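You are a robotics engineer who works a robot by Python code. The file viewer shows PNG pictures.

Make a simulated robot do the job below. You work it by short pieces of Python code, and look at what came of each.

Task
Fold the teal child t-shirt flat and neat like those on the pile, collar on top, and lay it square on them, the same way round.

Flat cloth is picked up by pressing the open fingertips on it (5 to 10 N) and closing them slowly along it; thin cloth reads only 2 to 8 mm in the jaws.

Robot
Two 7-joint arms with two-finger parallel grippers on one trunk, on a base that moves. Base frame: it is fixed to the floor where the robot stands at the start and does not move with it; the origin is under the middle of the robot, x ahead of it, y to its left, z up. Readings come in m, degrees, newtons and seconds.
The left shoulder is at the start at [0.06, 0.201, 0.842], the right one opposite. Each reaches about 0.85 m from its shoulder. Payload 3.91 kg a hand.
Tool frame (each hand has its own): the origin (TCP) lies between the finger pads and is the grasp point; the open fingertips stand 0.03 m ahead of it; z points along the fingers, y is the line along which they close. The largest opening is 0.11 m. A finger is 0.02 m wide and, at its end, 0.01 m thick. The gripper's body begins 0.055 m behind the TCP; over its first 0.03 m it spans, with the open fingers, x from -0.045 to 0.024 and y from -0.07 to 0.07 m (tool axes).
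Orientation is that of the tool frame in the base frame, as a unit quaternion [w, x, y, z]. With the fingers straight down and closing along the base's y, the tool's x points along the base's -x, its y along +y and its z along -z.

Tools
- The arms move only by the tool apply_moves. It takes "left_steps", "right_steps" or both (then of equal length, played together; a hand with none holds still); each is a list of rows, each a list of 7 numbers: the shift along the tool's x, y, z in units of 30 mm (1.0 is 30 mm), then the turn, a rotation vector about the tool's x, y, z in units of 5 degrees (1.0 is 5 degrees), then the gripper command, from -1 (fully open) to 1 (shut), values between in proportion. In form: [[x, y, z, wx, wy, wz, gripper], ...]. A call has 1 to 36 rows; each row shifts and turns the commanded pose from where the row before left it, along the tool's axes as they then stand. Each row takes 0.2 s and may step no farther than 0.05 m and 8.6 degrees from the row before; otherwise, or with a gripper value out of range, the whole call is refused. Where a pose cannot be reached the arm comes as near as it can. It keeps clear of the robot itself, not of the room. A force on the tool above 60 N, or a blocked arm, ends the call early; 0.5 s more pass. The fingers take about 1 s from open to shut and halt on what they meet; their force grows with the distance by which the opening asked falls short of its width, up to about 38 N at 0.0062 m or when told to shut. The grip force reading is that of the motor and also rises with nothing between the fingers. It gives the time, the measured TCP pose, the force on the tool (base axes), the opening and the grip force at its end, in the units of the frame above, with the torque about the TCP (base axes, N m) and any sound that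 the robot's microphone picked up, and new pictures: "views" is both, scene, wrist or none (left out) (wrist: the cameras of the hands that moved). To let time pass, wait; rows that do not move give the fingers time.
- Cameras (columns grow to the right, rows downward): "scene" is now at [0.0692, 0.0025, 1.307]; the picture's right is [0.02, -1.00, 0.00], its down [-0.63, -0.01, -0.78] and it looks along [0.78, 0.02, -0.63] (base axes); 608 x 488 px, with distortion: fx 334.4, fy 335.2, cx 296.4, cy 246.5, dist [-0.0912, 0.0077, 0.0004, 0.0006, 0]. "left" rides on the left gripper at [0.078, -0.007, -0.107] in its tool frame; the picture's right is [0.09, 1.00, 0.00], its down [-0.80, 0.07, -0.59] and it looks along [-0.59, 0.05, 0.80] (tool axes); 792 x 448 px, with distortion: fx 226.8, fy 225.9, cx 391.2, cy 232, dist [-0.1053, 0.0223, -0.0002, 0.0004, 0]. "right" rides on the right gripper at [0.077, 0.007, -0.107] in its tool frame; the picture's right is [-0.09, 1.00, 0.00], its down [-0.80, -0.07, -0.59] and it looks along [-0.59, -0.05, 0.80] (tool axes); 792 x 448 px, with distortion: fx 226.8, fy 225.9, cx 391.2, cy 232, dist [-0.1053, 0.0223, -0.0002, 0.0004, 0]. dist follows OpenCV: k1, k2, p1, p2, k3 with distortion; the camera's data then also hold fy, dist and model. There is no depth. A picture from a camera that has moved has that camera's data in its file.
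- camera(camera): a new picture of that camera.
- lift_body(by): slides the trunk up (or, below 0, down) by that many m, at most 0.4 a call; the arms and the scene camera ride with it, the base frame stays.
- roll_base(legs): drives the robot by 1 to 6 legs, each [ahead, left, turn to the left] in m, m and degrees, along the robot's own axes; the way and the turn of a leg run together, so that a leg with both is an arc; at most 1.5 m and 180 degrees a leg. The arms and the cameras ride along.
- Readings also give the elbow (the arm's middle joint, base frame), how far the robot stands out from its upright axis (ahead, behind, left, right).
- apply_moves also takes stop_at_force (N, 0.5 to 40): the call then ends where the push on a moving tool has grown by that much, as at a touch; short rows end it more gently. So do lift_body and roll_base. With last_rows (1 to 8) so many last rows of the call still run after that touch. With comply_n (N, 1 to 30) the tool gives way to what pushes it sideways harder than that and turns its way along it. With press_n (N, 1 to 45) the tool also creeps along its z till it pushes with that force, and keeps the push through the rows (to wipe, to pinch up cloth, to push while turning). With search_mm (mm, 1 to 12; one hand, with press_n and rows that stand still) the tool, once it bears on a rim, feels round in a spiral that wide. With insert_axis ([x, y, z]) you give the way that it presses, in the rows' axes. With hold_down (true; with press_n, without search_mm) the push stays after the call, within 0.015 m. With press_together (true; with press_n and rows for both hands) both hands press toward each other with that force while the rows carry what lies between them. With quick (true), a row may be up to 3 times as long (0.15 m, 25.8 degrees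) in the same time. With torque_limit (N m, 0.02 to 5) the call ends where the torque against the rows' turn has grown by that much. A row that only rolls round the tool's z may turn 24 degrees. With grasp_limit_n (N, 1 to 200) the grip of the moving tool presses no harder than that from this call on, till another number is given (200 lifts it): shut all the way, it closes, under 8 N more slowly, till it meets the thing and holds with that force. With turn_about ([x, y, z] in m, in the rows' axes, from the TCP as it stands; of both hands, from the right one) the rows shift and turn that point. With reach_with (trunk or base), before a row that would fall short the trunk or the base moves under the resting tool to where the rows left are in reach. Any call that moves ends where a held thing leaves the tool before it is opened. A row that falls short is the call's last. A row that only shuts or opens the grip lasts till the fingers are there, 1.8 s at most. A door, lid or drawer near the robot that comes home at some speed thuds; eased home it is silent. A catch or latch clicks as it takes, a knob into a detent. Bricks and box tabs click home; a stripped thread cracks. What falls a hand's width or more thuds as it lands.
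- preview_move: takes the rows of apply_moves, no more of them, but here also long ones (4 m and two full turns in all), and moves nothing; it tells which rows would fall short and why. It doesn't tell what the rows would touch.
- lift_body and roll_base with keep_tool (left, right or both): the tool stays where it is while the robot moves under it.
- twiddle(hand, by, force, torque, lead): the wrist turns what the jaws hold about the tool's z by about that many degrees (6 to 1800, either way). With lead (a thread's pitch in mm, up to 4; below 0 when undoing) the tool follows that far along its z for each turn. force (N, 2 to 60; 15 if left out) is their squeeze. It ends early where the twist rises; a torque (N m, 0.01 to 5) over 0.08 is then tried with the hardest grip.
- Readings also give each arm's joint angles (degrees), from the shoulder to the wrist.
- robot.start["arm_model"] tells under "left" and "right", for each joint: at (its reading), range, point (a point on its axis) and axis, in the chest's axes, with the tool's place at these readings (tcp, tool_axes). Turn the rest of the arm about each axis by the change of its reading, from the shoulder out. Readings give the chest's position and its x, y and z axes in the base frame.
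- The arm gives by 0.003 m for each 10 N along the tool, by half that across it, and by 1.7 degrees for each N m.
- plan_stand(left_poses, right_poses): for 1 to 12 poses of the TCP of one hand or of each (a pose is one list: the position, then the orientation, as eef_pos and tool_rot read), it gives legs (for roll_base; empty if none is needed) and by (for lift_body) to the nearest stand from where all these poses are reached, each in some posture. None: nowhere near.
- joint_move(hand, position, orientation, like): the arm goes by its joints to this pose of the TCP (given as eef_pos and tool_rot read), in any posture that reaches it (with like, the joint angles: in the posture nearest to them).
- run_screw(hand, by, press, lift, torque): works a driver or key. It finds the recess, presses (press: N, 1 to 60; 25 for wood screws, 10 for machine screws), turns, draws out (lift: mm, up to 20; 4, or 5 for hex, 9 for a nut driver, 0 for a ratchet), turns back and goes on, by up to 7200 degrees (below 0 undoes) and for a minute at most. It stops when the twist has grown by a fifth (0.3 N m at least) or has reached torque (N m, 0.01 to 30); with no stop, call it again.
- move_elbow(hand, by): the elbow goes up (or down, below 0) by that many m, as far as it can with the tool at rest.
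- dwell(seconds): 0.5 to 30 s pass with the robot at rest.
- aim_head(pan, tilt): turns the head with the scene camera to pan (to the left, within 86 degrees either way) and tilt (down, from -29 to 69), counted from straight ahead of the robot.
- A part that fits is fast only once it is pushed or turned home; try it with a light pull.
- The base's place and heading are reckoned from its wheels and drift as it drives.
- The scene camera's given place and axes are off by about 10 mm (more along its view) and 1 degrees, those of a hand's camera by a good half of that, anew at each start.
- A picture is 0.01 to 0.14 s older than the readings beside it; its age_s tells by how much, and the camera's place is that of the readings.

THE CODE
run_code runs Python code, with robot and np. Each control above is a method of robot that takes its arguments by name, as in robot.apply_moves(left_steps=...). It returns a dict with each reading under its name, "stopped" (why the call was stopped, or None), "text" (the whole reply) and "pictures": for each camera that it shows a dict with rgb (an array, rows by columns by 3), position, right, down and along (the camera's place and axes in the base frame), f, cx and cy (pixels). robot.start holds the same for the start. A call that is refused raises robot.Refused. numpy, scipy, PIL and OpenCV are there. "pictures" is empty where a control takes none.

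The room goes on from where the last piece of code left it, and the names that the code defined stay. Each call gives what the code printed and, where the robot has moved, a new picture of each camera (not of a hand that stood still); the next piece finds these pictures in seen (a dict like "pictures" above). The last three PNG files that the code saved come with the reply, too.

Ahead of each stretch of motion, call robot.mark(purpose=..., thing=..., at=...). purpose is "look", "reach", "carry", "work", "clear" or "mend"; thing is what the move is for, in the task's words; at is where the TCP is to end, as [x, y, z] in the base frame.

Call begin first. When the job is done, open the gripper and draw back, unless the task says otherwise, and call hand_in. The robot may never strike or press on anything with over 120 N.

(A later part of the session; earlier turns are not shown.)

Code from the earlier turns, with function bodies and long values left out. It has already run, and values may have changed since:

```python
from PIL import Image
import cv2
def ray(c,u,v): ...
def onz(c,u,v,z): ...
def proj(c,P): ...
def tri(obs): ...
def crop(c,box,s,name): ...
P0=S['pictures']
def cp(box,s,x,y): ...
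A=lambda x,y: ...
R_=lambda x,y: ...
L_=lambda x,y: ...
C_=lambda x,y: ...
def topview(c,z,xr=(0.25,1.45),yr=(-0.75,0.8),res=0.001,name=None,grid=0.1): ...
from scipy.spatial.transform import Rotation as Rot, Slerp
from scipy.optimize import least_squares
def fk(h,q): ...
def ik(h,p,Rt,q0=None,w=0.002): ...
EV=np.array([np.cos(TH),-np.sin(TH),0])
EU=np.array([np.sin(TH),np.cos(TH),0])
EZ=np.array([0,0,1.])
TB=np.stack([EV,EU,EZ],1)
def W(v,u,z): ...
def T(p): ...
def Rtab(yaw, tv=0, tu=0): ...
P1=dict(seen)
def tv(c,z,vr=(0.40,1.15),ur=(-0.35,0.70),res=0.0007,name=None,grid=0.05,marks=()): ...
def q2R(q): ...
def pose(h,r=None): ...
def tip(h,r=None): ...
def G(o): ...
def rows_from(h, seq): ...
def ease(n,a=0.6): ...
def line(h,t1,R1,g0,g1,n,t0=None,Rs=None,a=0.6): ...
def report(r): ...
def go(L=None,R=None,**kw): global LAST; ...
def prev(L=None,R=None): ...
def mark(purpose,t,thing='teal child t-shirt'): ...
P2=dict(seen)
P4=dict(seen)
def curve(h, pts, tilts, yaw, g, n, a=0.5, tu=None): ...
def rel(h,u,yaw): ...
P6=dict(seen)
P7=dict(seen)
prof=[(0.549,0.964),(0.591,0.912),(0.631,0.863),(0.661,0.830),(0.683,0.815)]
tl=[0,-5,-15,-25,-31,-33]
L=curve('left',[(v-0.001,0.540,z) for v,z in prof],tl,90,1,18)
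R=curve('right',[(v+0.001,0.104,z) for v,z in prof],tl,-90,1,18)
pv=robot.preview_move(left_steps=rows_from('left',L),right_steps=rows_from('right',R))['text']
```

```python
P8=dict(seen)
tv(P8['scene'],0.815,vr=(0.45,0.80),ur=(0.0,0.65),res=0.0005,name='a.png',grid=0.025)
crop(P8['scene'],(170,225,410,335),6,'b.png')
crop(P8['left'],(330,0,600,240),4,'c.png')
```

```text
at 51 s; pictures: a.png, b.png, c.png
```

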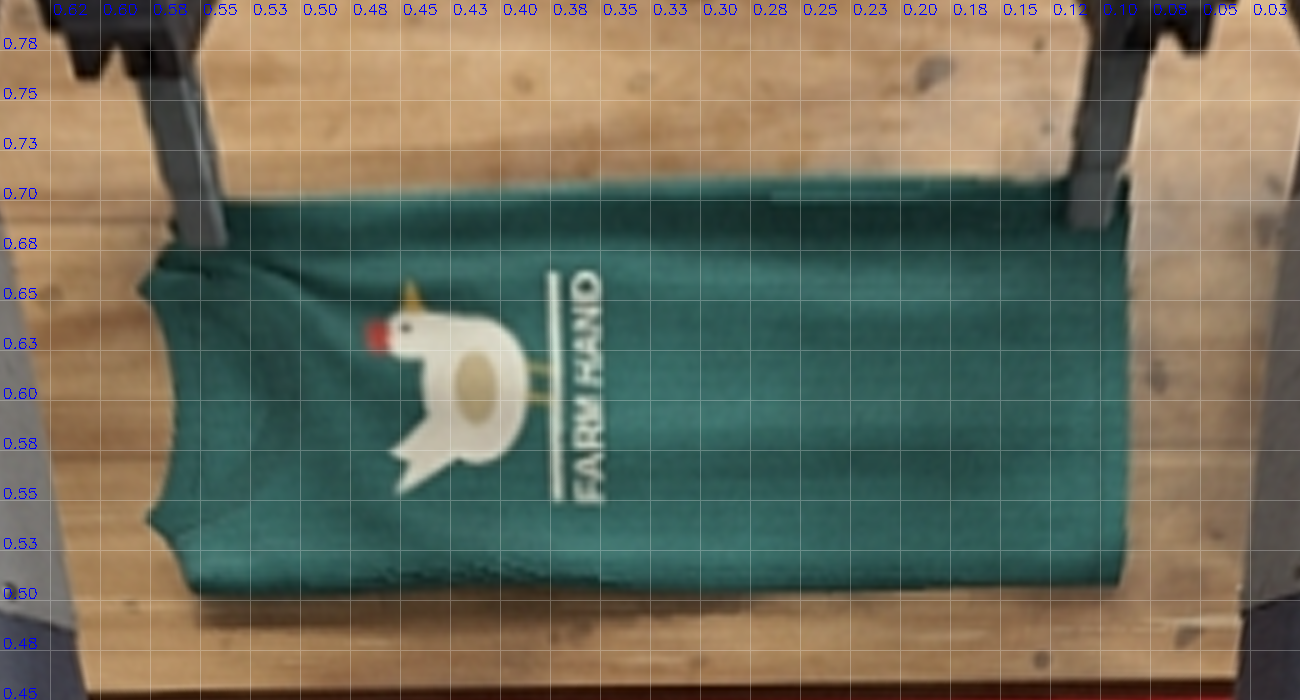

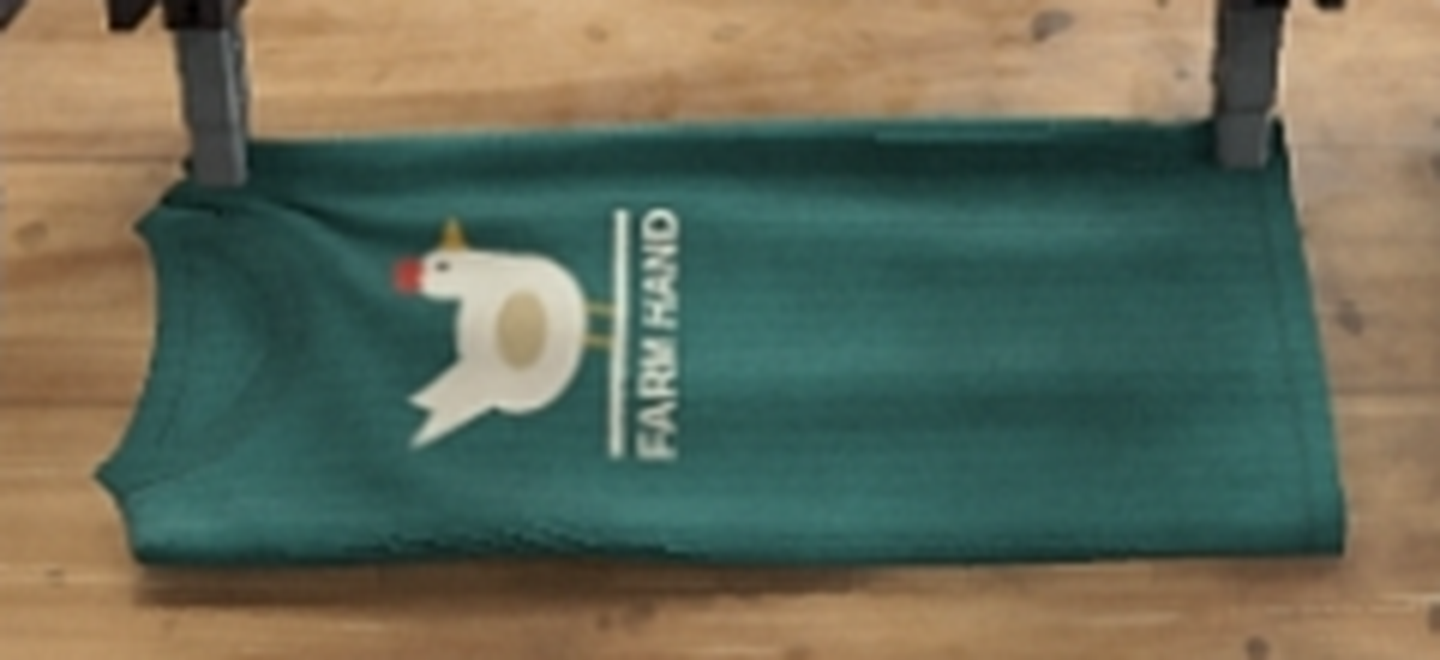

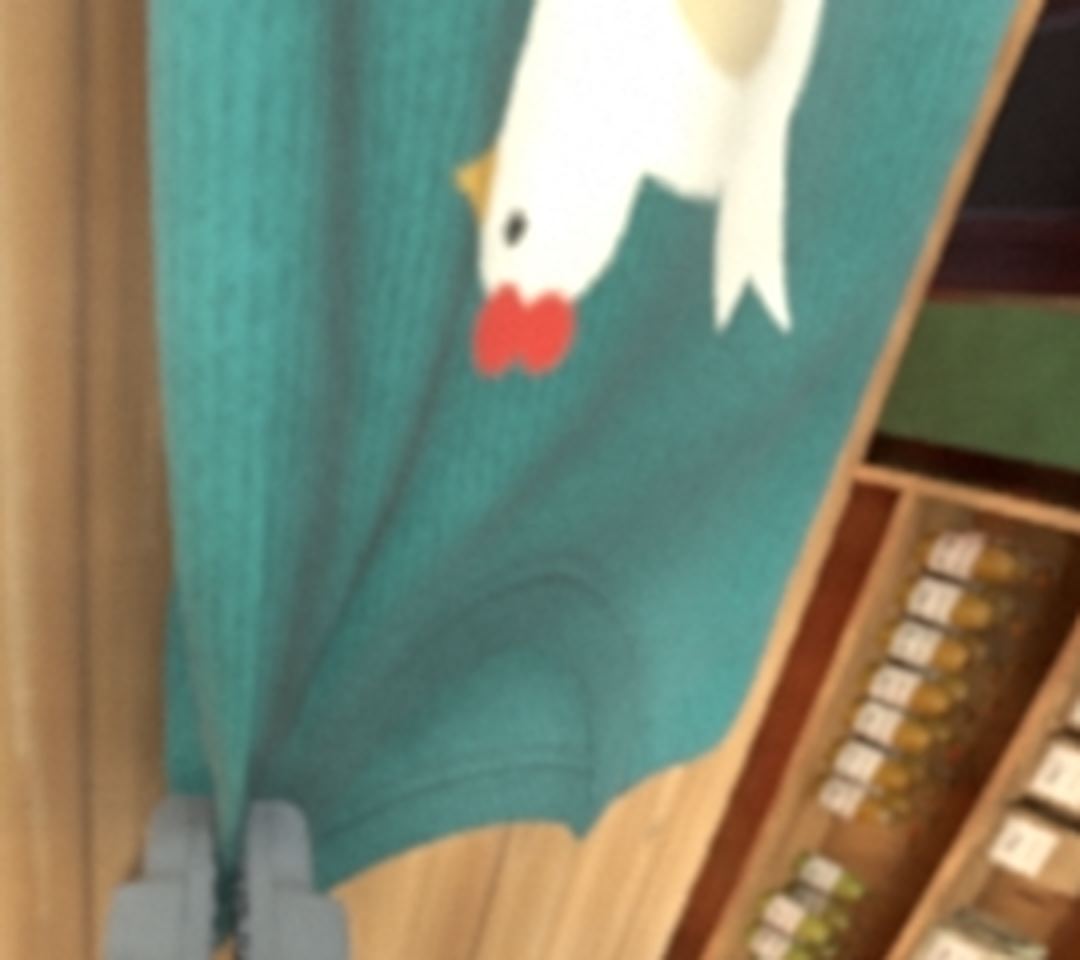

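```python
def boxpts(x,y,z,n=7):
    g=np.stack(np.meshgrid(np.linspace(*x,n),np.linspace(*y,n+4),np.linspace(*z,n),indexing='ij'),-1).reshape(-1,3); return g
ang=np.linspace(0,2*np.pi,24)
HAND=np.vstack([boxpts((-0.045,0.028),(-0.075,0.075),(-0.125,-0.055)),boxpts((0.06,0.115),(-0.03,0.03),(-0.15,-0.095)),boxpts((-0.01,0.01),(-0.04,0.04),(-0.055,0.03),4),
   np.array([[0.052*np.cos(a),0.052*np.sin(a),z] for a in ang for z in np.linspace(-0.25,-0.125,8)])])
from scipy.spatial import cKDTree
def clear(L,R):
    o=[]
    for (t,Ra,_),(t2,Rb,_) in zip(L,R):
        a=HAND@Ra.T+t-0.03*Ra[:,2]; b=HAND@Rb.T+t2-0.03*Rb[:,2]
        o.append(round(float(cKDTree(a).query(b)[0].min()),3))
    return o
def rel2(h,pts,tl,yaws):
    t0=tip(h); Rn=Rtab(yaws[0],tl[0])
    seq=[(t0+[0,0,0.001],Rn,G(0.016)),(t0+[0,0,0.001],Rn,G(0.017)),(t0+[0,0,0.001],Rn,G(0.017)),(t0+[0,0,0.002],Rn,G(0.018))]
    from scipy.interpolate import PchipInterpolator as PI
    k=np.array([0,3,6,10,16,24.]); s=np.arange(1,25)
    P_=PI(k,np.array([t0+[0,0,0.002]]+pts))(s); T_=PI(k,tl)(s); Y_=PI(k,yaws)(s); O_=PI(k,[0.018,0.026,0.036,0.05,0.06,0.06])(s)
    return seq+[(p,Rtab(y,t),G(o)) for p,t,y,o in zip(P_,T_,Y_,O_)]
L=rel2('left',[[0.695,0.540,0.835],[0.706,0.540,0.860],[0.705,0.515,0.885],[0.695,0.43,0.89],[0.683,0.333,0.862]],[-33,-32,-27,-19,-11,-8],[90,90,88,66,22,0])
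R=rel2('right',[[0.697,0.104,0.835],[0.708,0.104,0.860],[0.685,0.125,0.885],[0.585,0.215,0.89],[0.527,0.333,0.862]],[-33,-32,-27,-15,2,8],[-90,-90,-88,-66,-22,0])
print(clear(L,R))
print(np.abs(np.array(rows_from('right',R))).max(0))
prev(L,R)
```

```text
[0.205, 0.205, 0.205, 0.205, 0.206, 0.206, 0.206, 0.206, 0.205, 0.204, 0.198, 0.184, 0.17, 0.158, 0.148, 0.141, 0.138, 0.111, 0.091, 0.076, 0.058, 0.039, 0.017, 0.012, 0.019, 0.025, 0.031, 0.033]
[0.92251502 0.48625783 0.33088106 0.63761513 0.47589689 1.69523682
 0.70909091]
every row is in reach
at 51 s; pictures: scene
```

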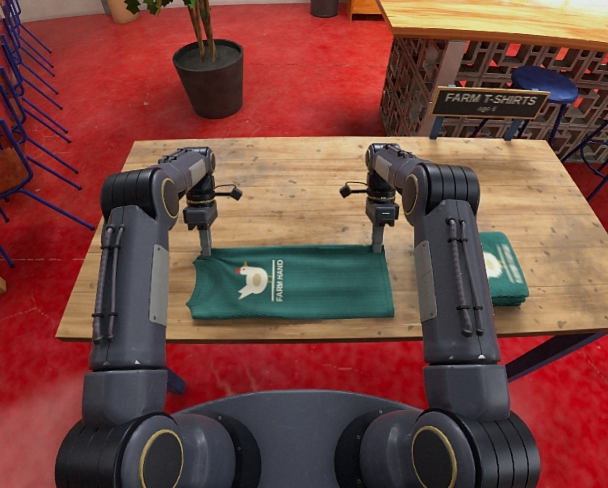

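```python
L=rel2('left',[[0.695,0.540,0.835],[0.706,0.540,0.860],[0.707,0.515,0.885],[0.700,0.43,0.89],[0.684,0.333,0.866]],[-33,-32,-27,-19,-12,-9],[90,90,88,66,22,0])
R=rel2('right',[[0.697,0.104,0.835],[0.708,0.104,0.860],[0.675,0.125,0.885],[0.55,0.21,0.89],[0.527,0.333,0.866]],[-33,-32,-27,-14,7,9],[-90,-90,-88,-66,-22,0])
c=clear(L,R); print(c)
pv=robot.preview_move(left_steps=rows_from('left',L),right_steps=rows_from('right',R))['text']; print(pv)
if pv.startswith('every') and min(c)>0.025:
    mark('clear',L[9][0]); go(L,R)
```

```text
[0.205, 0.205, 0.205, 0.205, 0.206, 0.206, 0.206, 0.206, 0.205, 0.204, 0.198, 0.184, 0.171, 0.161, 0.156, 0.159, 0.144, 0.13, 0.12, 0.101, 0.078, 0.057, 0.042, 0.038, 0.038, 0.039, 0.041, 0.039]
every row is in reach
Traceback (most recent call last):
  File "code25", line 7, in <module>
    mark('clear',L[9][0]); go(L,R)
                           ~~^^^^^
  File "code8", line 37, in go
    LAST=robot.apply_moves(**a,**kw); report(LAST); return LAST
Refused: row 16 steps farther than a row can; nothing moved
at 51 s; pictures: scene
```

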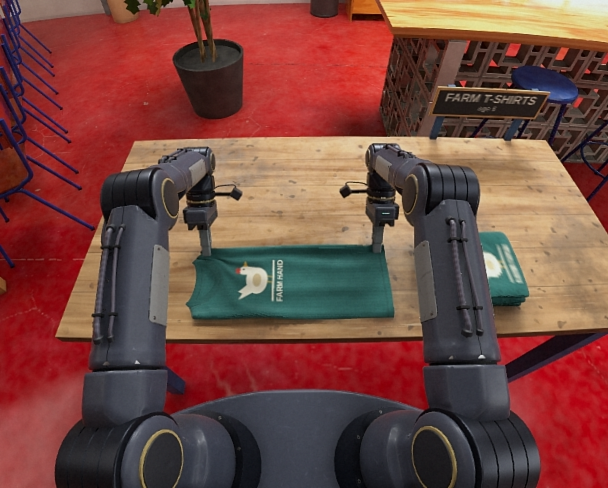

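```python
from scipy.interpolate import PchipInterpolator as PI
def rel2(h,pts,tl,yaws):
    t0=tip(h); Rn=Rtab(yaws[0],tl[0])
    seq=[(t0+[0,0,0.001],Rn,G(0.016)),(t0+[0,0,0.001],Rn,G(0.017)),(t0+[0,0,0.001],Rn,G(0.017)),(t0+[0,0,0.002],Rn,G(0.018))]
    k=np.array([0,3,6,10,18,25.]); s=np.arange(1,26)
    P_=PI(k,np.array([t0+[0,0,0.002]]+pts))(s); T_=PI(k,tl)(s); Y_=PI(k,yaws)(s); O_=PI(k,[0.018,0.026,0.036,0.05,0.06,0.06])(s)
    return seq+[(p,Rtab(y,t),G(o)) for p,t,y,o in zip(P_,T_,Y_,O_)]
def maxstep(h,seq):
    a=np.array(rows_from(h,seq)); return round(np.linalg.norm(a[:,:3],axis=1).max()*0.03,4),round(np.linalg.norm(a[:,3:6],axis=1).max()*5,2)
L=rel2('left',[[0.695,0.540,0.835],[0.706,0.540,0.860],[0.707,0.515,0.885],[0.700,0.43,0.89],[0.684,0.333,0.866]],[-33,-32,-27,-19,-12,-9],[90,90,88,66,22,0])
R=rel2('right',[[0.697,0.104,0.835],[0.708,0.104,0.860],[0.675,0.125,0.885],[0.55,0.21,0.89],[0.527,0.333,0.866]],[-33,-32,-27,-14,7,9],[-90,-90,-88,-66,-22,0])
c=clear(L,R); print(min(c),maxstep('left',L),maxstep('right',R))
mark('clear',L[-1][0]); go(L,R);
```

```text
0.037 (np.float64(0.0163), np.float64(7.18)) (np.float64(0.0237), np.float64(7.75))
t 57.3 stopped None
left tip [0.6841 0.3328 0.8662] z [-0.15  0.   -0.99] x [-0.99 -0.    0.15] F [-0.2  0.3  0.2] open 0.0598 gf 0.0 q [-16.9, 63.9, 4.0, 67.4, -21.3, 65.9, 32.4]
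right tip [0.5266 0.3329 0.8661] z [ 0.15 -0.   -0.99] x [-0.99 -0.   -0.15] F [ 0.3 -0.  -0.2] open 0.0599 gf 0.1 q [-41.2, 48.0, -5.3, 114.0, -38.7, 28.9, 71.8]
chest [0.152 0.314 1.092]
["left joints allow a turn about the tool's z of: [220.0, -160.0]", "right joints allow a turn about the tool's z of: [190.0, -270.0]"]
at 57 s; pictures: scene, right, left
```

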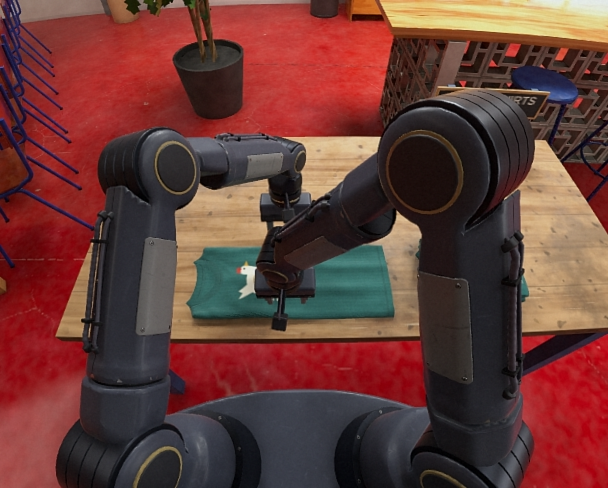

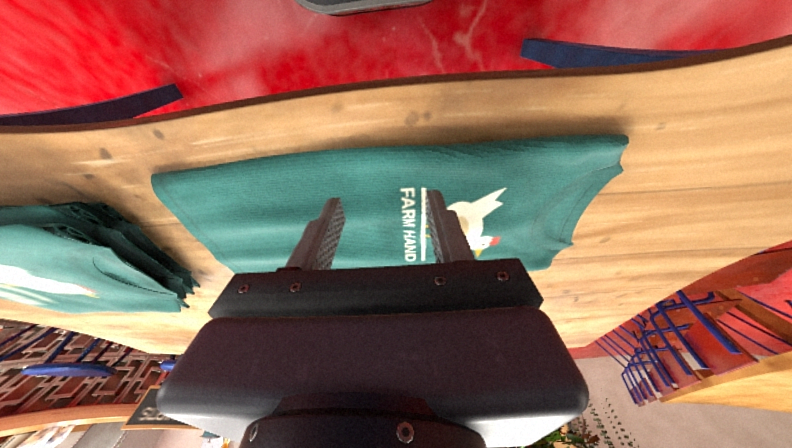

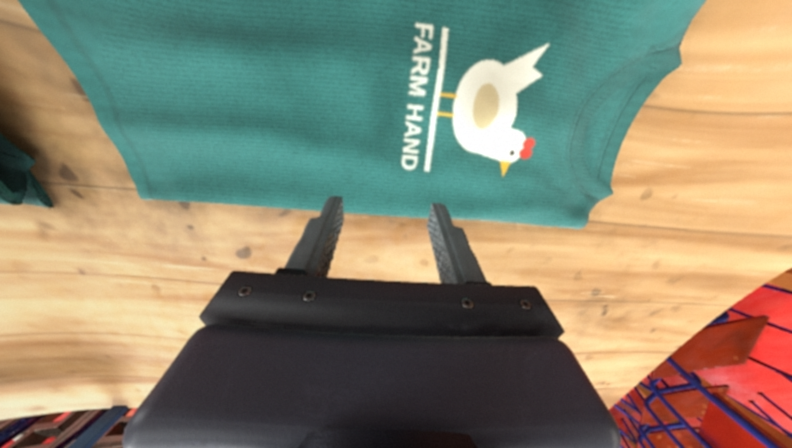

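```python
P9=dict(seen)
ZP=0.8005
vr=(0.47,1.12); ur=(-0.45,0.75); res=0.001
def prep(c):
    im=tv(c,ZP,vr=vr,ur=ur,res=res,grid=0).astype(np.float32)
    wood=((im[...,0]>im[...,1]+8)&(im[...,1]>im[...,2]+5)&(im[...,1]>0.55*im[...,0])&(im[...,0]>70)).astype(np.uint8)
    wood=cv2.morphologyEx(wood,cv2.MORPH_CLOSE,np.ones((13,13),np.uint8))
    g=np.log(im.mean(-1)+10)
    return cv2.GaussianBlur(g,(0,0),2.0)-cv2.GaussianBlur(g,(0,0),9),wood
views=[(n,k,P[k]) for n,P in (('P1',P1),('P2',P2),('P4',P4),('P6',P6),('P7',P7),('P9',P9)) for k in ('scene','right','left') if not (k=='scene' and n not in('P1','P7'))]
pre=[prep(c) for _,_,c in views]
obs=[];pts0=[]
for ref in (0,[i for i,v in enumerate(views) if v[:2]==('P7','scene')][0]):
    g0,w0=pre[ref]; m=cv2.erode(w0,np.ones((41,41),np.uint8))
    cs=cv2.goodFeaturesToTrack(g0,90,0.02,28,mask=m,blockSize=9)
    for (x,y) in cs[:,0].astype(int):
        if min(x,y)<40 or x>g0.shape[1]-41 or y>g0.shape[0]-41: continue
        pw=np.array([vr[1]-y*res,ur[1]-x*res])
        if any(np.linalg.norm(pw-q)<0.02 for q in pts0): continue
        t=g0[y-16:y+17,x-16:x+17]; oo=[]
        for i,(g,w) in enumerate(pre):
            if w[y-22:y+23,x-22:x+23].mean()<0.995: continue
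            mm=cv2.matchTemplate(g[y-36:y+37,x-36:x+37],t,cv2.TM_CCOEFF_NORMED); _,mx,_,(a,b)=cv2.minMaxLoc(mm)
            if mx>0.8 and 0<a<40 and 0<b<40:
                oo.append((i,len(pts0),proj(views[i][2],W(pw[0]-(b-20)*res,pw[1]-(a-20)*res,ZP))))
        if len(oo)>=3: obs+=oo; pts0.append(pw)
print(len(pts0),len(obs),{v[:2]:sum(o[0]==i for o in obs) for i,v in enumerate(views)})
CI={'scene':0,'right':1,'left':2}
def corr(c,d):
    M=np.stack([c['right'],c['down'],c['along']],1); U_,_,Vt=np.linalg.svd(M); M=U_@Vt
    M2=M@Rot.from_rotvec(d[3:]).as_matrix(); o=dict(c)
    o['position']=np.array(c['position'])+M@d[:3]; o['right'],o['down'],o['along']=M2.T
    return o
oi=np.array([o[0] for o in obs]); oj=np.array([o[1] for o in obs]); ouv=np.array([o[2] for o in obs])
def f(x):
    D=x[:18].reshape(3,6); Q=x[18:].reshape(-1,2); Pw=Q[:,:1]*EV+Q[:,1:]*EU+ZP*EZ; r=[]
    for i,(n,k,c) in enumerate(views):
        s=oi==i
        if s.any(): r.append((proj(corr(c,D[CI[k]]),Pw[oj[s]])-ouv[s]).ravel()/(0.5 if k=='scene' else 1.0))
    sg=np.array([[0.008]*3+[0.015]*3,[0.004]*3+[0.009]*3,[0.004]*3+[0.009]*3])
    return np.concatenate(r+[(D/sg).ravel()])
sol=least_squares(f,np.r_[np.zeros(18),np.array(pts0).ravel()],loss='soft_l1')
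DC=sol.x[:18].reshape(3,6); print((DC[:,:3]*1000).round(1),np.degrees(DC[:,3:]).round(2)); print('median res',np.median(np.abs(sol.fun[:-18])))
def cal(P): return {k:corr(c,DC[CI[k]]) for k,c in P.items()}
for h in ('left','right'):
    p,Rr=pose(h); print(h,[proj(cal(P9)[h],TB@(p+Rr@np.array([0.007,s*0.03,0.03]))).round(1) for s in (-1,1)])
```

```text
62 279 {('P1', 'scene'): 54, ('P1', 'right'): 43, ('P1', 'left'): 33, ('P2', 'right'): 8, ('P2', 'left'): 5, ('P4', 'right'): 22, ('P4', 'left'): 12, ('P6', 'right'): 6, ('P6', 'left'): 8, ('P7', 'scene'): 40, ('P7', 'right'): 15, ('P7', 'left'): 14, ('P9', 'right'): 7, ('P9', 'left'): 12}
[[ -1.1   2.6   4.3]
 [  7.3   1.2 -10.5]
 [  5.   -2.5  -4.5]] [[ 0.02  0.45  0.79]
 [-0.02 -0.78 -0.09]
 [ 0.74  0.09  0.49]]
median res 0.14131102016217056
left [array([341.4, 202.4]), array([427.5, 208.3])]
right [array([342.1, 200.3]), array([424.6, 193.7])]
at 57 s; pictures: none, as the robot has not moved
```

```python
C1=cal(P1); C7=cal(P7); C9=cal(P9)
def printmap(c,z):
    im=tv(c,z,vr=(0.52,0.72),ur=(-0.26,-0.08),res=0.001,grid=0).astype(np.float32)
    return np.clip(im[...,0]-100,0,120)*((im[...,1]>=im[...,0]-12))
for z in np.arange(0.85,0.885,0.005):
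    ms=[printmap(c,z) for c in (C1['scene'],C1['right'],C1['left'],cal(P0)['left'])]
    print(round(z,3),[round(np.corrcoef(ms[0].ravel(),m.ravel())[0,1],3) for m in ms[1:]])
kw=dict(vr=(0.47,0.77),ur=(-0.29,0.06),res=0.0005,grid=0.025)
a=np.hstack([tv(C1['scene'],0.865,**kw),tv(C1['right'],0.865,**kw)]); b=np.hstack([tv(C1['left'],0.865,**kw),tv(cal(P0)['scene'],0.865,**kw)])
Image.fromarray(np.vstack([a,b])).save('a.png')
kw=dict(vr=(0.47,0.75),ur=(0.03,0.63),res=0.0005,grid=0.025)
Image.fromarray(np.vstack([tv(C9['left'],0.813,**kw),tv(C9['right'],0.813,**kw)])).save('b.png')
crop(P9['right'],(0,170,230,330),6,'c.png')
```

```text
0.85 [np.float64(0.895), np.float64(0.797), np.float64(0.707)]
0.855 [np.float64(0.916), np.float64(0.883), np.float64(0.723)]
0.86 [np.float64(0.929), np.float64(0.891), np.float64(0.683)]
0.865 [np.float64(0.914), np.float64(0.814), np.float64(0.553)]
0.87 [np.float64(0.877), np.float64(0.731), np.float64(0.449)]
0.875 [np.float64(0.836), np.float64(0.658), np.float64(0.394)]
0.88 [np.float64(0.795), np.float64(0.61), np.float64(0.316)]
0.885 [np.float64(0.759), np.float64(0.568), np.float64(0.204)]
at 57 s; pictures: a.png, b.png, c.png
```

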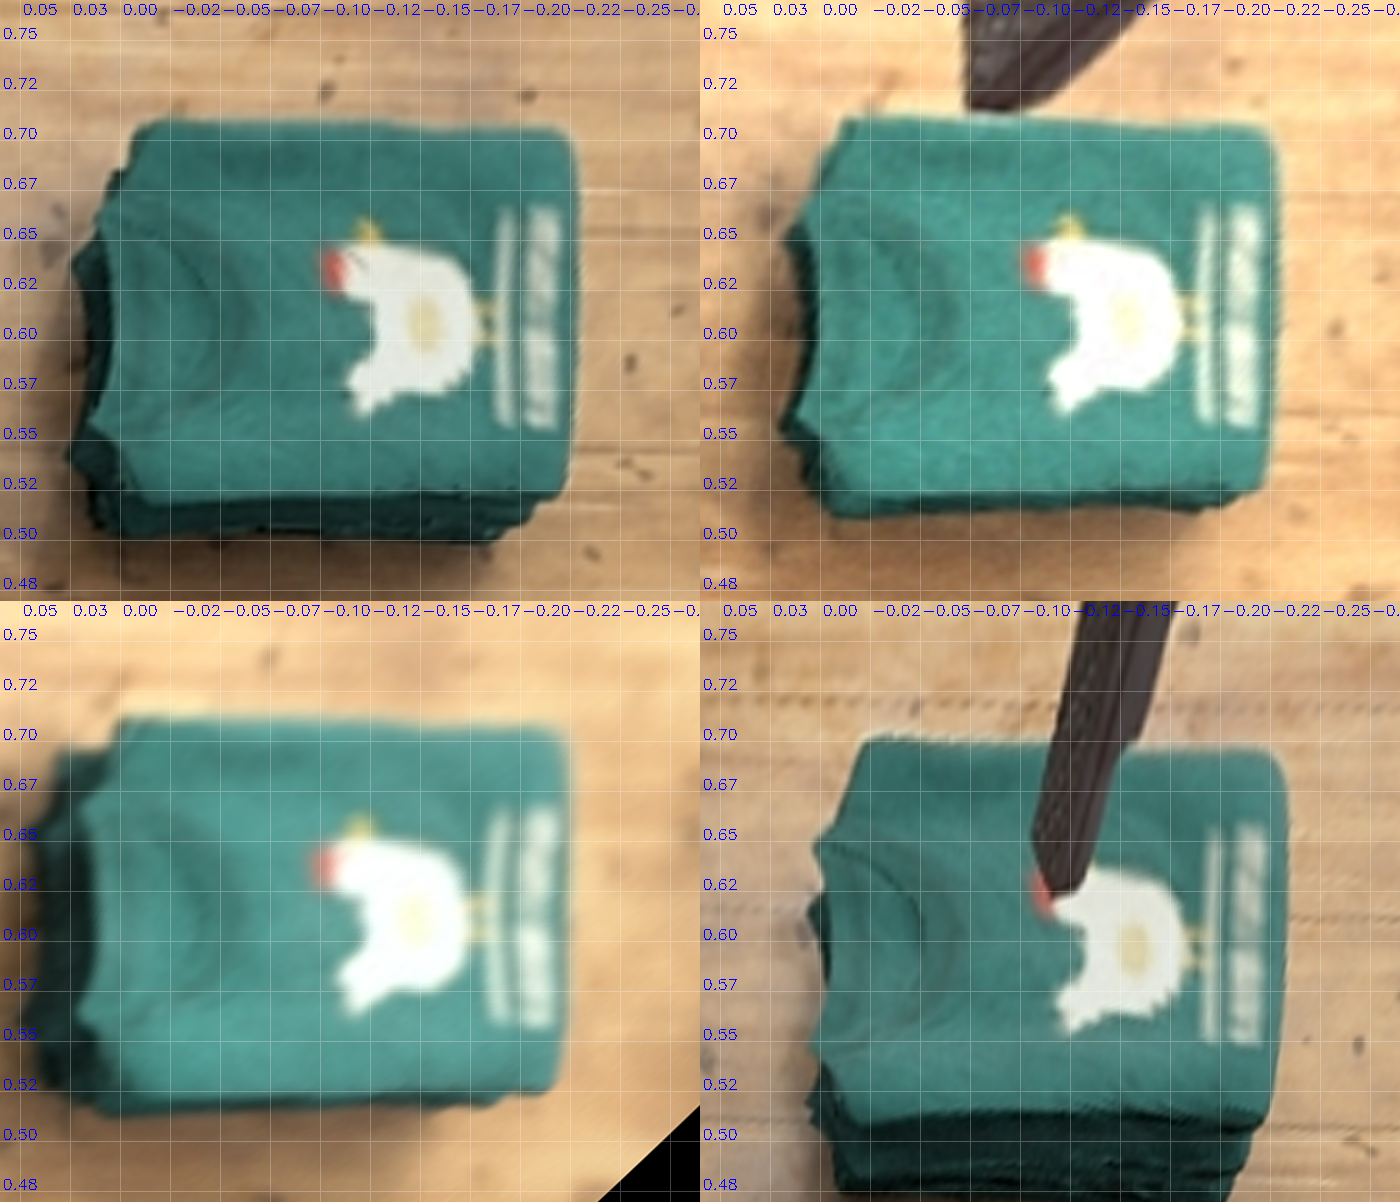

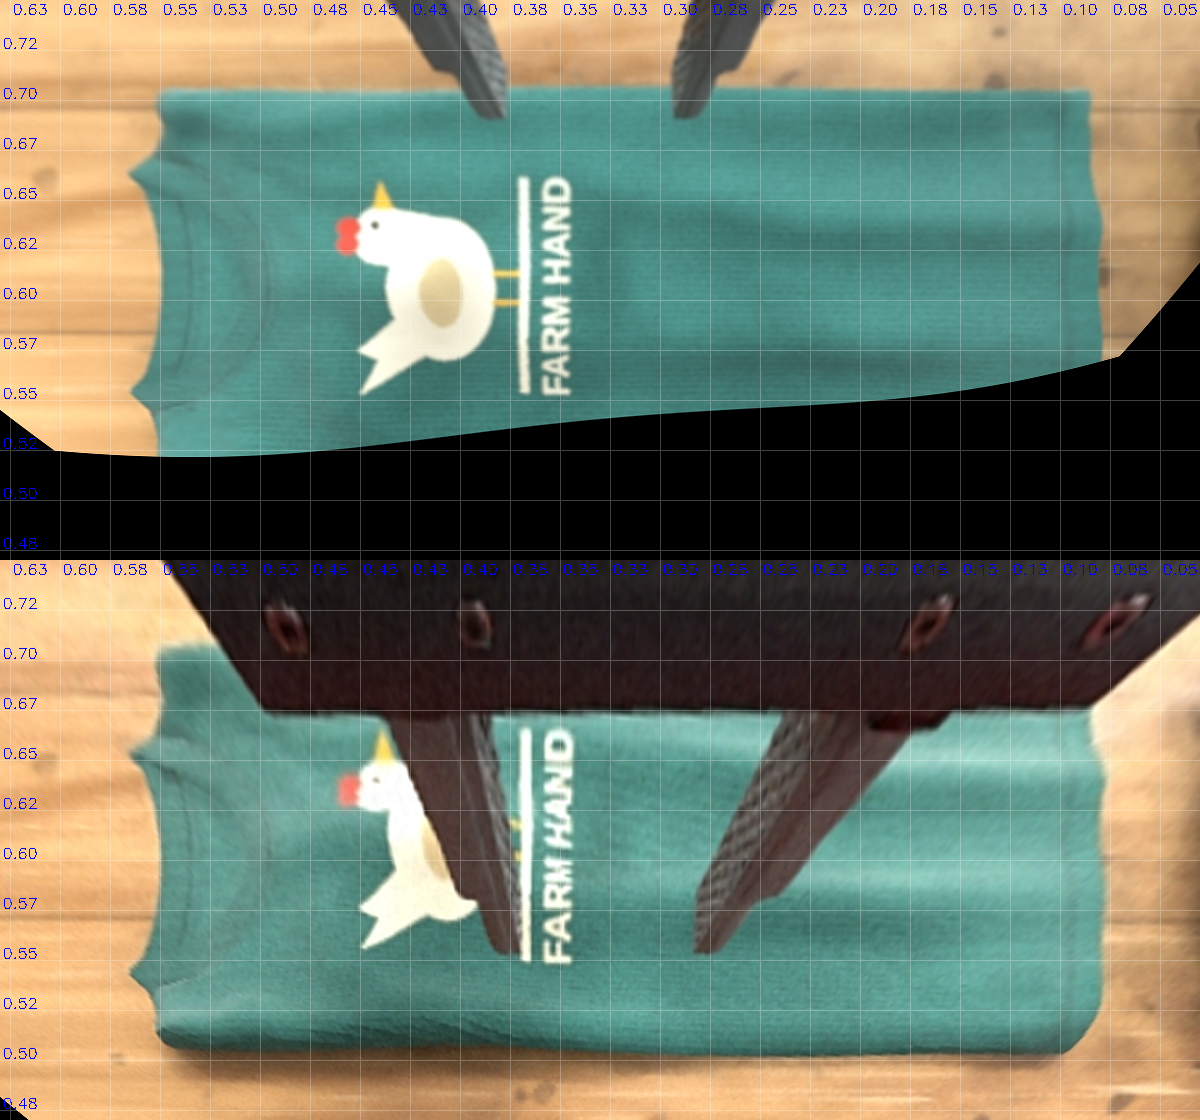

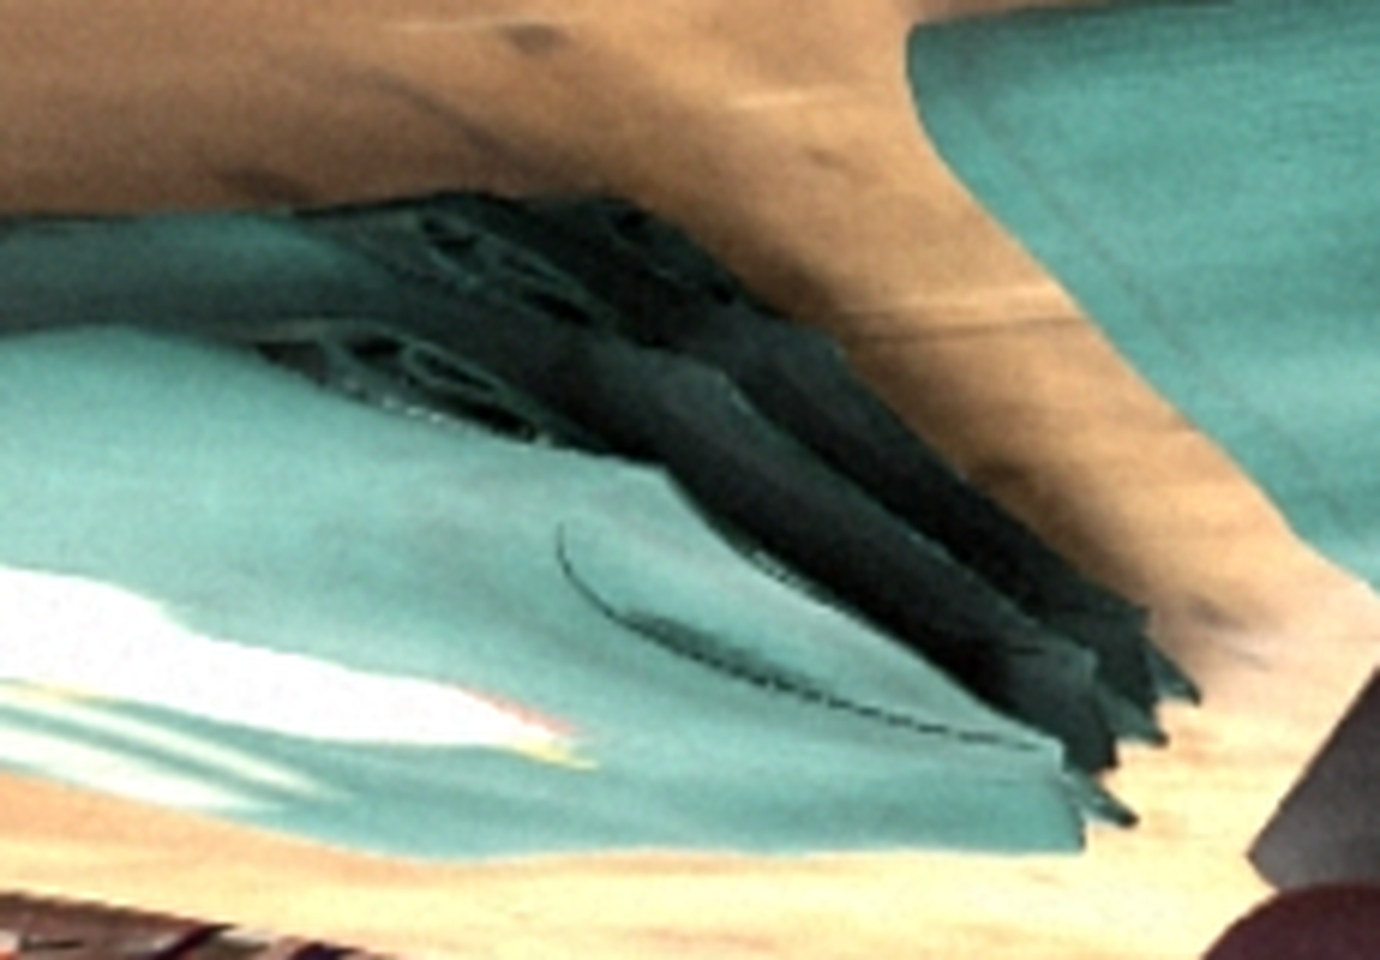

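```python
UF=0.320
tL=[0.685,UF,0.816]; tR=[0.525,UF,0.816]
mark('reach',[0.683,UF,0.805])
g=G(0.06)
go(line('left',tL,Rtab(0,-8),g,g,5),line('right',tR,Rtab(0,8),g,g,5),views='none');
still=[[0,0,0,0,0,0,g]]*7
LAST=robot.apply_moves(left_steps=still,right_steps=still,press_n=8); report(LAST)
```

```text
t 58.8 stopped None
left tip [0.6843 0.3202 0.8157] z [-0.14  0.   -0.99] x [-0.99 -0.    0.14] F [0.  0.6 0.2] open 0.0598 gf 0.0 q [-16.3, 69.7, 4.4, 66.4, -23.5, 60.7, 34.4]
right tip [0.5247 0.3201 0.816 ] z [ 0.13 -0.   -0.99] x [-0.99 -0.   -0.13] F [-0.2 -0.1  0.1] open 0.0599 gf 0.0 q [-40.6, 55.1, -9.3, 114.6, -41.3, 20.5, 73.6]
chest [0.152 0.314 1.092]
["left joints allow a turn about the tool's z of: [220.0, -160.0]", "right joints allow a turn about the tool's z of: [190.0, -270.0]"]
t 60.3 stopped None
left tip [0.6838 0.3201 0.8057] z [-0.14  0.   -0.99] x [-0.99 -0.    0.14] F [0.6 0.9 9.2] open 0.0596 gf 0.0 q [-16.1, 70.7, 4.0, 66.4, -23.7, 59.3, 34.5]
right tip [0.5266 0.32   0.8046] z [ 0.14 -0.   -0.99] x [-0.99 -0.   -0.14] F [-0.2 -0.9  6.9] open 0.0599 gf 0.0 q [-40.6, 57.2, -10.3, 113.9, -41.7, 18.7, 73.9]
chest [0.151 0.314 1.092]
["left joints allow a turn about the tool's z of: [220.0, -160.0]", "right joints allow a turn about the tool's z of: [190.0, -270.0]"]
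at 60 s; pictures: scene, right, left
```

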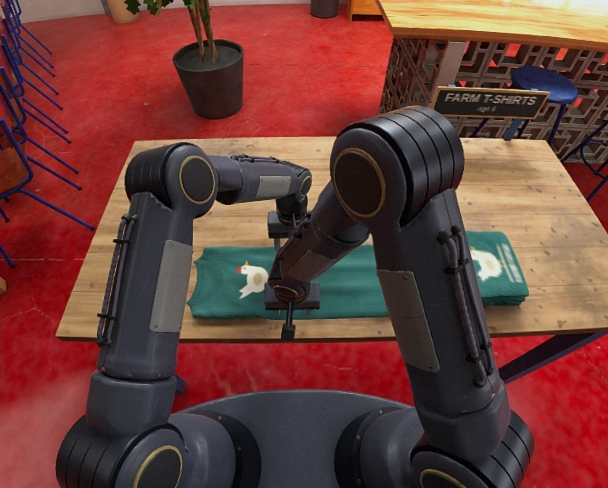

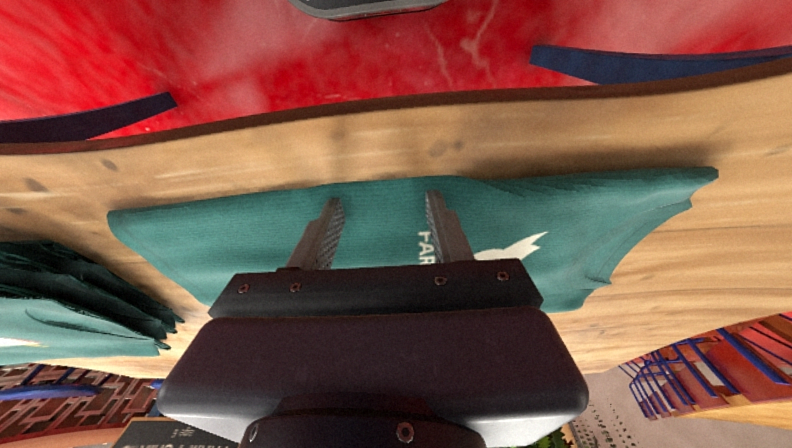

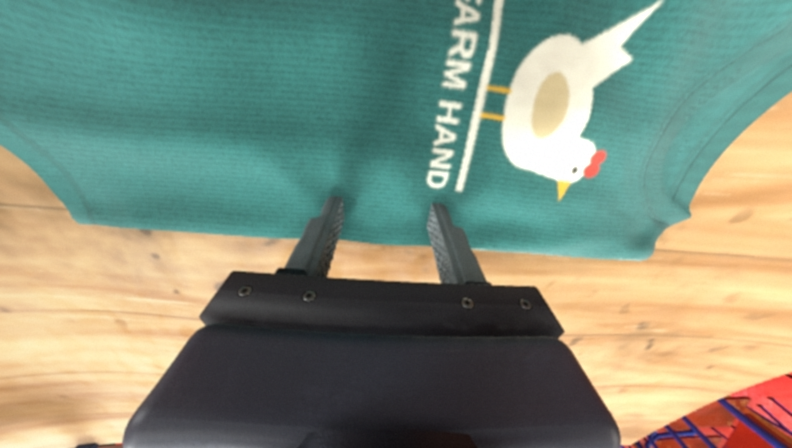

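```python
mark('work',[0.683,UF,0.805])
cl=[[0,0,0,0,0,0,float(x)] for x in np.linspace(G(0.06),1,12)[1:]]+[[0,0,0,0,0,0,1.0]]
LAST=robot.apply_moves(left_steps=cl,right_steps=cl,press_n=8); report(LAST)
```

```text
t 69.4 stopped None
left tip [0.6838 0.3203 0.8065] z [-0.14 -0.01 -0.99] x [-0.99 -0.    0.14] F [0.3 0.2 8.1] open 0.0078 gf 17.5 q [-15.9, 70.6, 4.2, 66.4, -23.4, 59.4, 34.1]
right tip [0.5278 0.3204 0.8049] z [ 0.14  0.   -0.99] x [-0.99 -0.   -0.14] F [-0.2  0.8  7.8] open 0.0083 gf 19.3 q [-40.9, 57.3, -10.7, 113.9, -41.7, 18.4, 74.1]
chest [0.151 0.314 1.092]
["left joints allow a turn about the tool's z of: [220.0, -160.0]", "right joints allow a turn about the tool's z of: [190.0, -270.0]"]
at 70 s; pictures: scene, right, left
```

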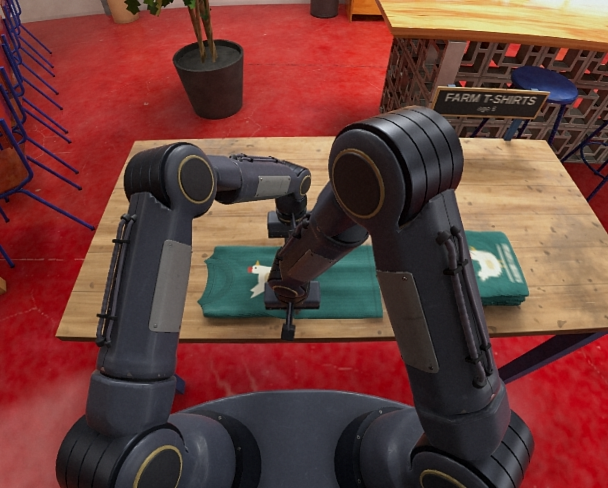

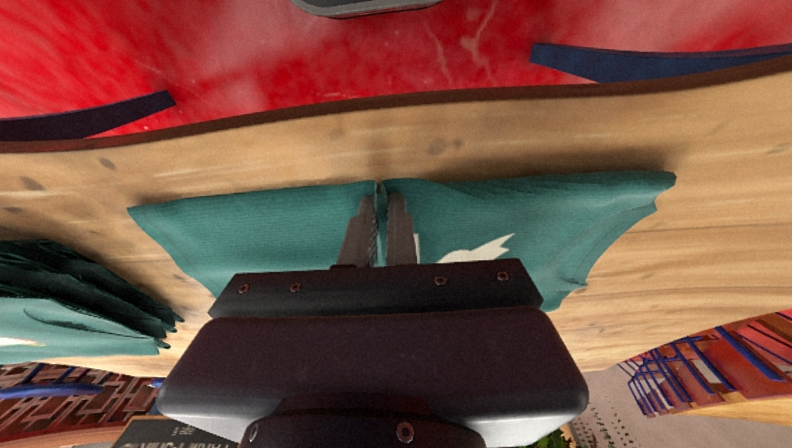

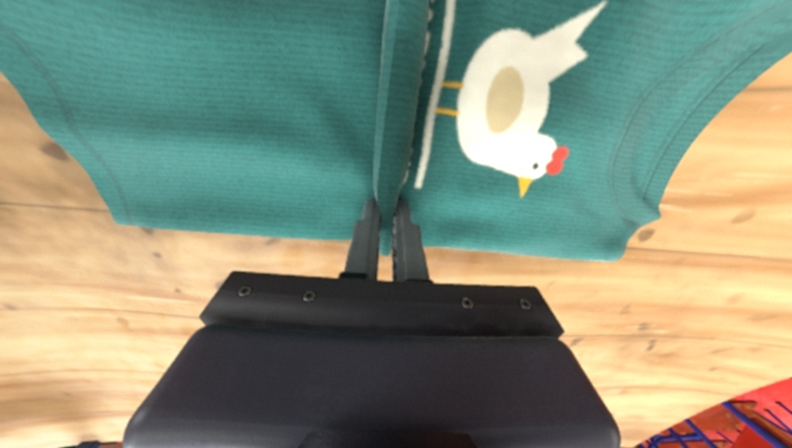

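```python
ql=np.array(LAST['left_joint angles']); qr=np.array(LAST['right_joint angles'])
def tryik(bv,bu,cz,poses):
    a,b=ql,qr
    for u,z,tu in poses:
        o=[]
        for h,v,t in (('left',0.695,-8),('right',0.538,8)):
            Rt=Rtab(0,t,tu); p=np.array([v-bv,u-bu,z-cz])-0.03*Rt[:,2]
            q,e,an,pts=ik(h,p,Rt,a if h=='left' else b)
            if h=='left': a=q
            else: b=q
            o.append((q.round(0).tolist(),round(float(e),3),round(float(an),1)))
        print('  ',u,z,tu,*o)
print('lift'); tryik(0.151,0.314,1.092,[(0.32,0.95,0),(0.32,1.10,0)])
for bu in (-0.15,-0.2,-0.25):
    print(bu); tryik(0.151,bu,1.092,[(0,1.10,0),(-0.1,0.98,20),(-0.21,0.878,40),(-0.24,0.92,35)])
L=line('left',[0.696,UF,1.10],Rtab(0,-8),1,1,16); R=line('right',[0.538,UF,1.099],Rtab(0,8),1,1,16)
prev(L,R)
```

```text
lift
   0.32 0.95 0 ([-19.0, 59.0, 6.0, 61.0, -21.0, 77.0, 33.0], 0.0, 0.0) ([-38.0, 36.0, -1.0, 110.0, -30.0, 44.0, 60.0], 0.0, 0.0)
   0.32 1.1 0 ([-24.0, 54.0, 8.0, 44.0, -19.0, 100.0, 31.0], 0.0, 0.0) ([-41.0, 24.0, 3.0, 96.0, -23.0, 70.0, 52.0], 0.0, 0.0)
-0.15
   0 1.1 0 ([-11.0, 42.0, 6.0, 56.0, -21.0, 95.0, 18.0], 0.0, 0.0) ([-52.0, 43.0, 5.0, 74.0, -22.0, 76.0, 62.0], 0.0, 0.0)
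   -0.1 0.98 20 ([-26.0, 62.0, -1.0, 55.0, -30.0, 91.0, 36.0], 0.0, 0.0) ([-27.0, 31.0, 8.0, 113.0, -17.0, 31.0, 48.0], 0.0, 0.0)
   -0.21 0.878 40 ([-39.0, 102.0, -40.0, 8.0, -3.0, 112.0, 35.0], 0.009, 1.3) ([35.0, 45.0, 37.0, 126.0, -25.0, 11.0, 17.0], 0.0, 0.0)
   -0.24 0.92 35 ([-41.0, 97.0, -39.0, 10.0, -0.0, 112.0, 35.0], 0.015, 2.2) ([38.0, 34.0, 43.0, 126.0, -21.0, 21.0, 18.0], 0.0, 0.0)
-0.2
   0 1.1 0 ([-7.0, 40.0, 5.0, 57.0, -21.0, 95.0, 12.0], 0.0, 0.0) ([-54.0, 51.0, 5.0, 63.0, -22.0, 80.0, 63.0], 0.0, 0.0)
   -0.1 0.98 20 ([-22.0, 57.0, -1.0, 62.0, -32.0, 88.0, 33.0], 0.0, 0.0) ([-33.0, 36.0, 8.0, 108.0, -19.0, 32.0, 55.0], 0.0, 0.0)
   -0.21 0.878 40 ([-34.0, 92.0, -7.0, 27.0, -36.0, 105.0, 41.0], 0.0, 0.0) ([22.0, 47.0, 32.0, 125.0, -32.0, 5.0, 33.0], 0.0, 0.0)
   -0.24 0.92 35 ([-35.0, 90.0, -5.0, 21.0, -34.0, 109.0, 39.0], 0.0, 0.0) ([26.0, 36.0, 38.0, 126.0, -28.0, 16.0, 33.0], 0.0, 0.0)
-0.25
   0 1.1 0 ([-2.0, 38.0, 4.0, 56.0, -21.0, 96.0, 6.0], 0.0, 0.0) ([-57.0, 60.0, 6.0, 49.0, -22.0, 86.0, 64.0], 0.0, 0.0)
   -0.1 0.98 20 ([-18.0, 53.0, -2.0, 66.0, -33.0, 85.0, 30.0], 0.0, 0.0) ([-39.0, 42.0, 8.0, 101.0, -20.0, 34.0, 61.0], 0.0, 0.0)
   -0.21 0.878 40 ([-31.0, 83.0, -7.0, 43.0, -38.0, 96.0, 43.0], 0.0, 0.0) ([7.0, 48.0, 25.0, 123.0, -35.0, 0.0, 45.0], 0.0, 0.0)
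   -0.24 0.92 35 ([-33.0, 80.0, -5.0, 40.0, -35.0, 100.0, 41.0], 0.0, 0.0) ([11.0, 39.0, 32.0, 124.0, -32.0, 12.0, 45.0], 0.0, 0.0)
every row is in reach
at 73 s; pictures: scene
```

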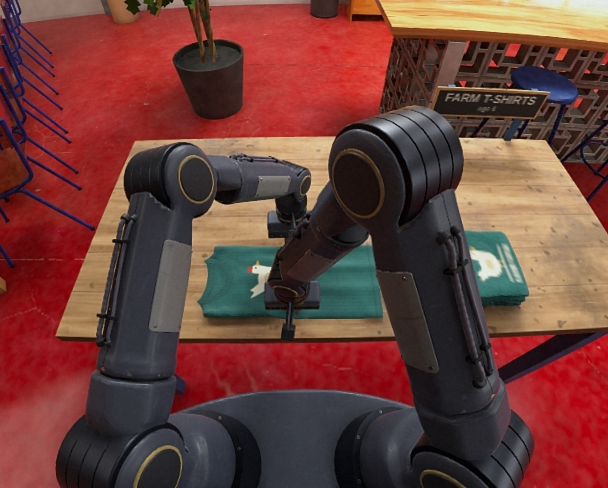

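```python
L=line('left',[0.696,UF,1.103],Rtab(0,-8),1,1,18,a=0.9); R=line('right',[0.538,UF,1.102],Rtab(0,8),1,1,18,a=0.9)
mark('carry',L[-1][0]); go(L,R);
```

```text
t 77.0 stopped None
left tip [0.6956 0.3179 1.0995] z [-0.14  0.   -0.99] x [-0.99  0.01  0.14] F [-0.5  0.5 -0.6] open 0.0076 gf 16.1 q [-25.4, 54.2, 6.0, 43.2, -18.4, 99.9, 30.2]
right tip [0.5384 0.3197 1.0986] z [ 0.14 -0.   -0.99] x [-0.99 -0.   -0.14] F [ 0.2  0.1 -0.4] open 0.0076 gf 16.2 q [-40.0, 23.3, 4.4, 96.7, -23.3, 70.1, 52.7]
chest [0.152 0.314 1.092]
["left joints allow a turn about the tool's z of: [210.0, -140.0]", "right joints allow a turn about the tool's z of: [130.0, -260.0]"]
at 77 s; pictures: scene, right, left
```

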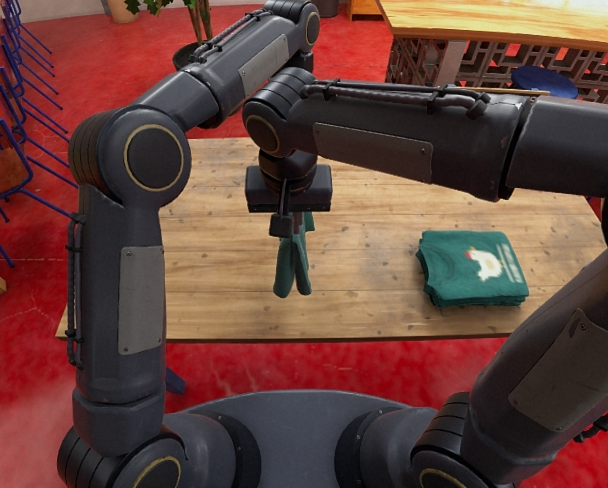

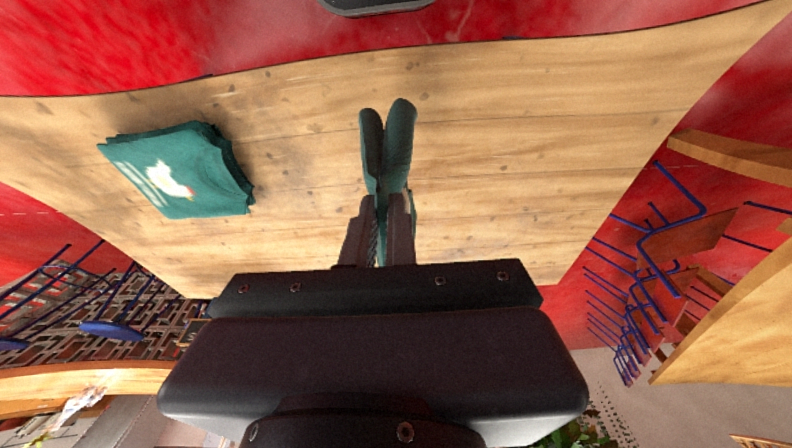

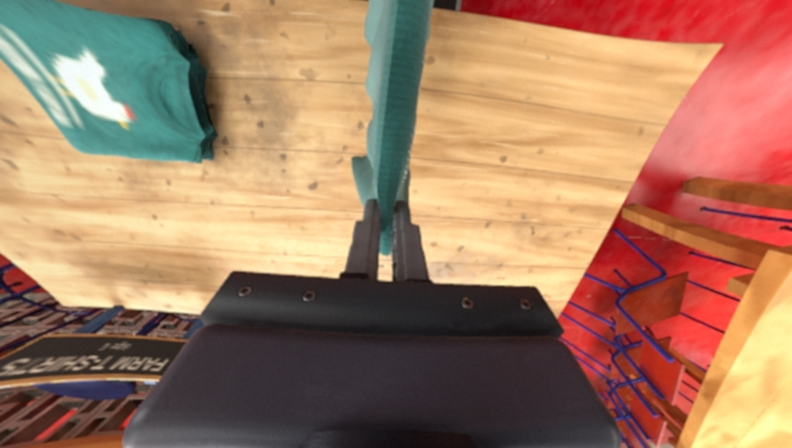

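```python
P10=dict(seen); C10=cal(P10)
crop(P10['scene'],(250,190,340,310),8,'a.png')
crop(P10['right'],(330,80,450,270),5,'b.png')
crop(P10['left'],(320,0,460,270),4,'c.png')
```

```text
at 77 s; pictures: a.png, b.png, c.png
```

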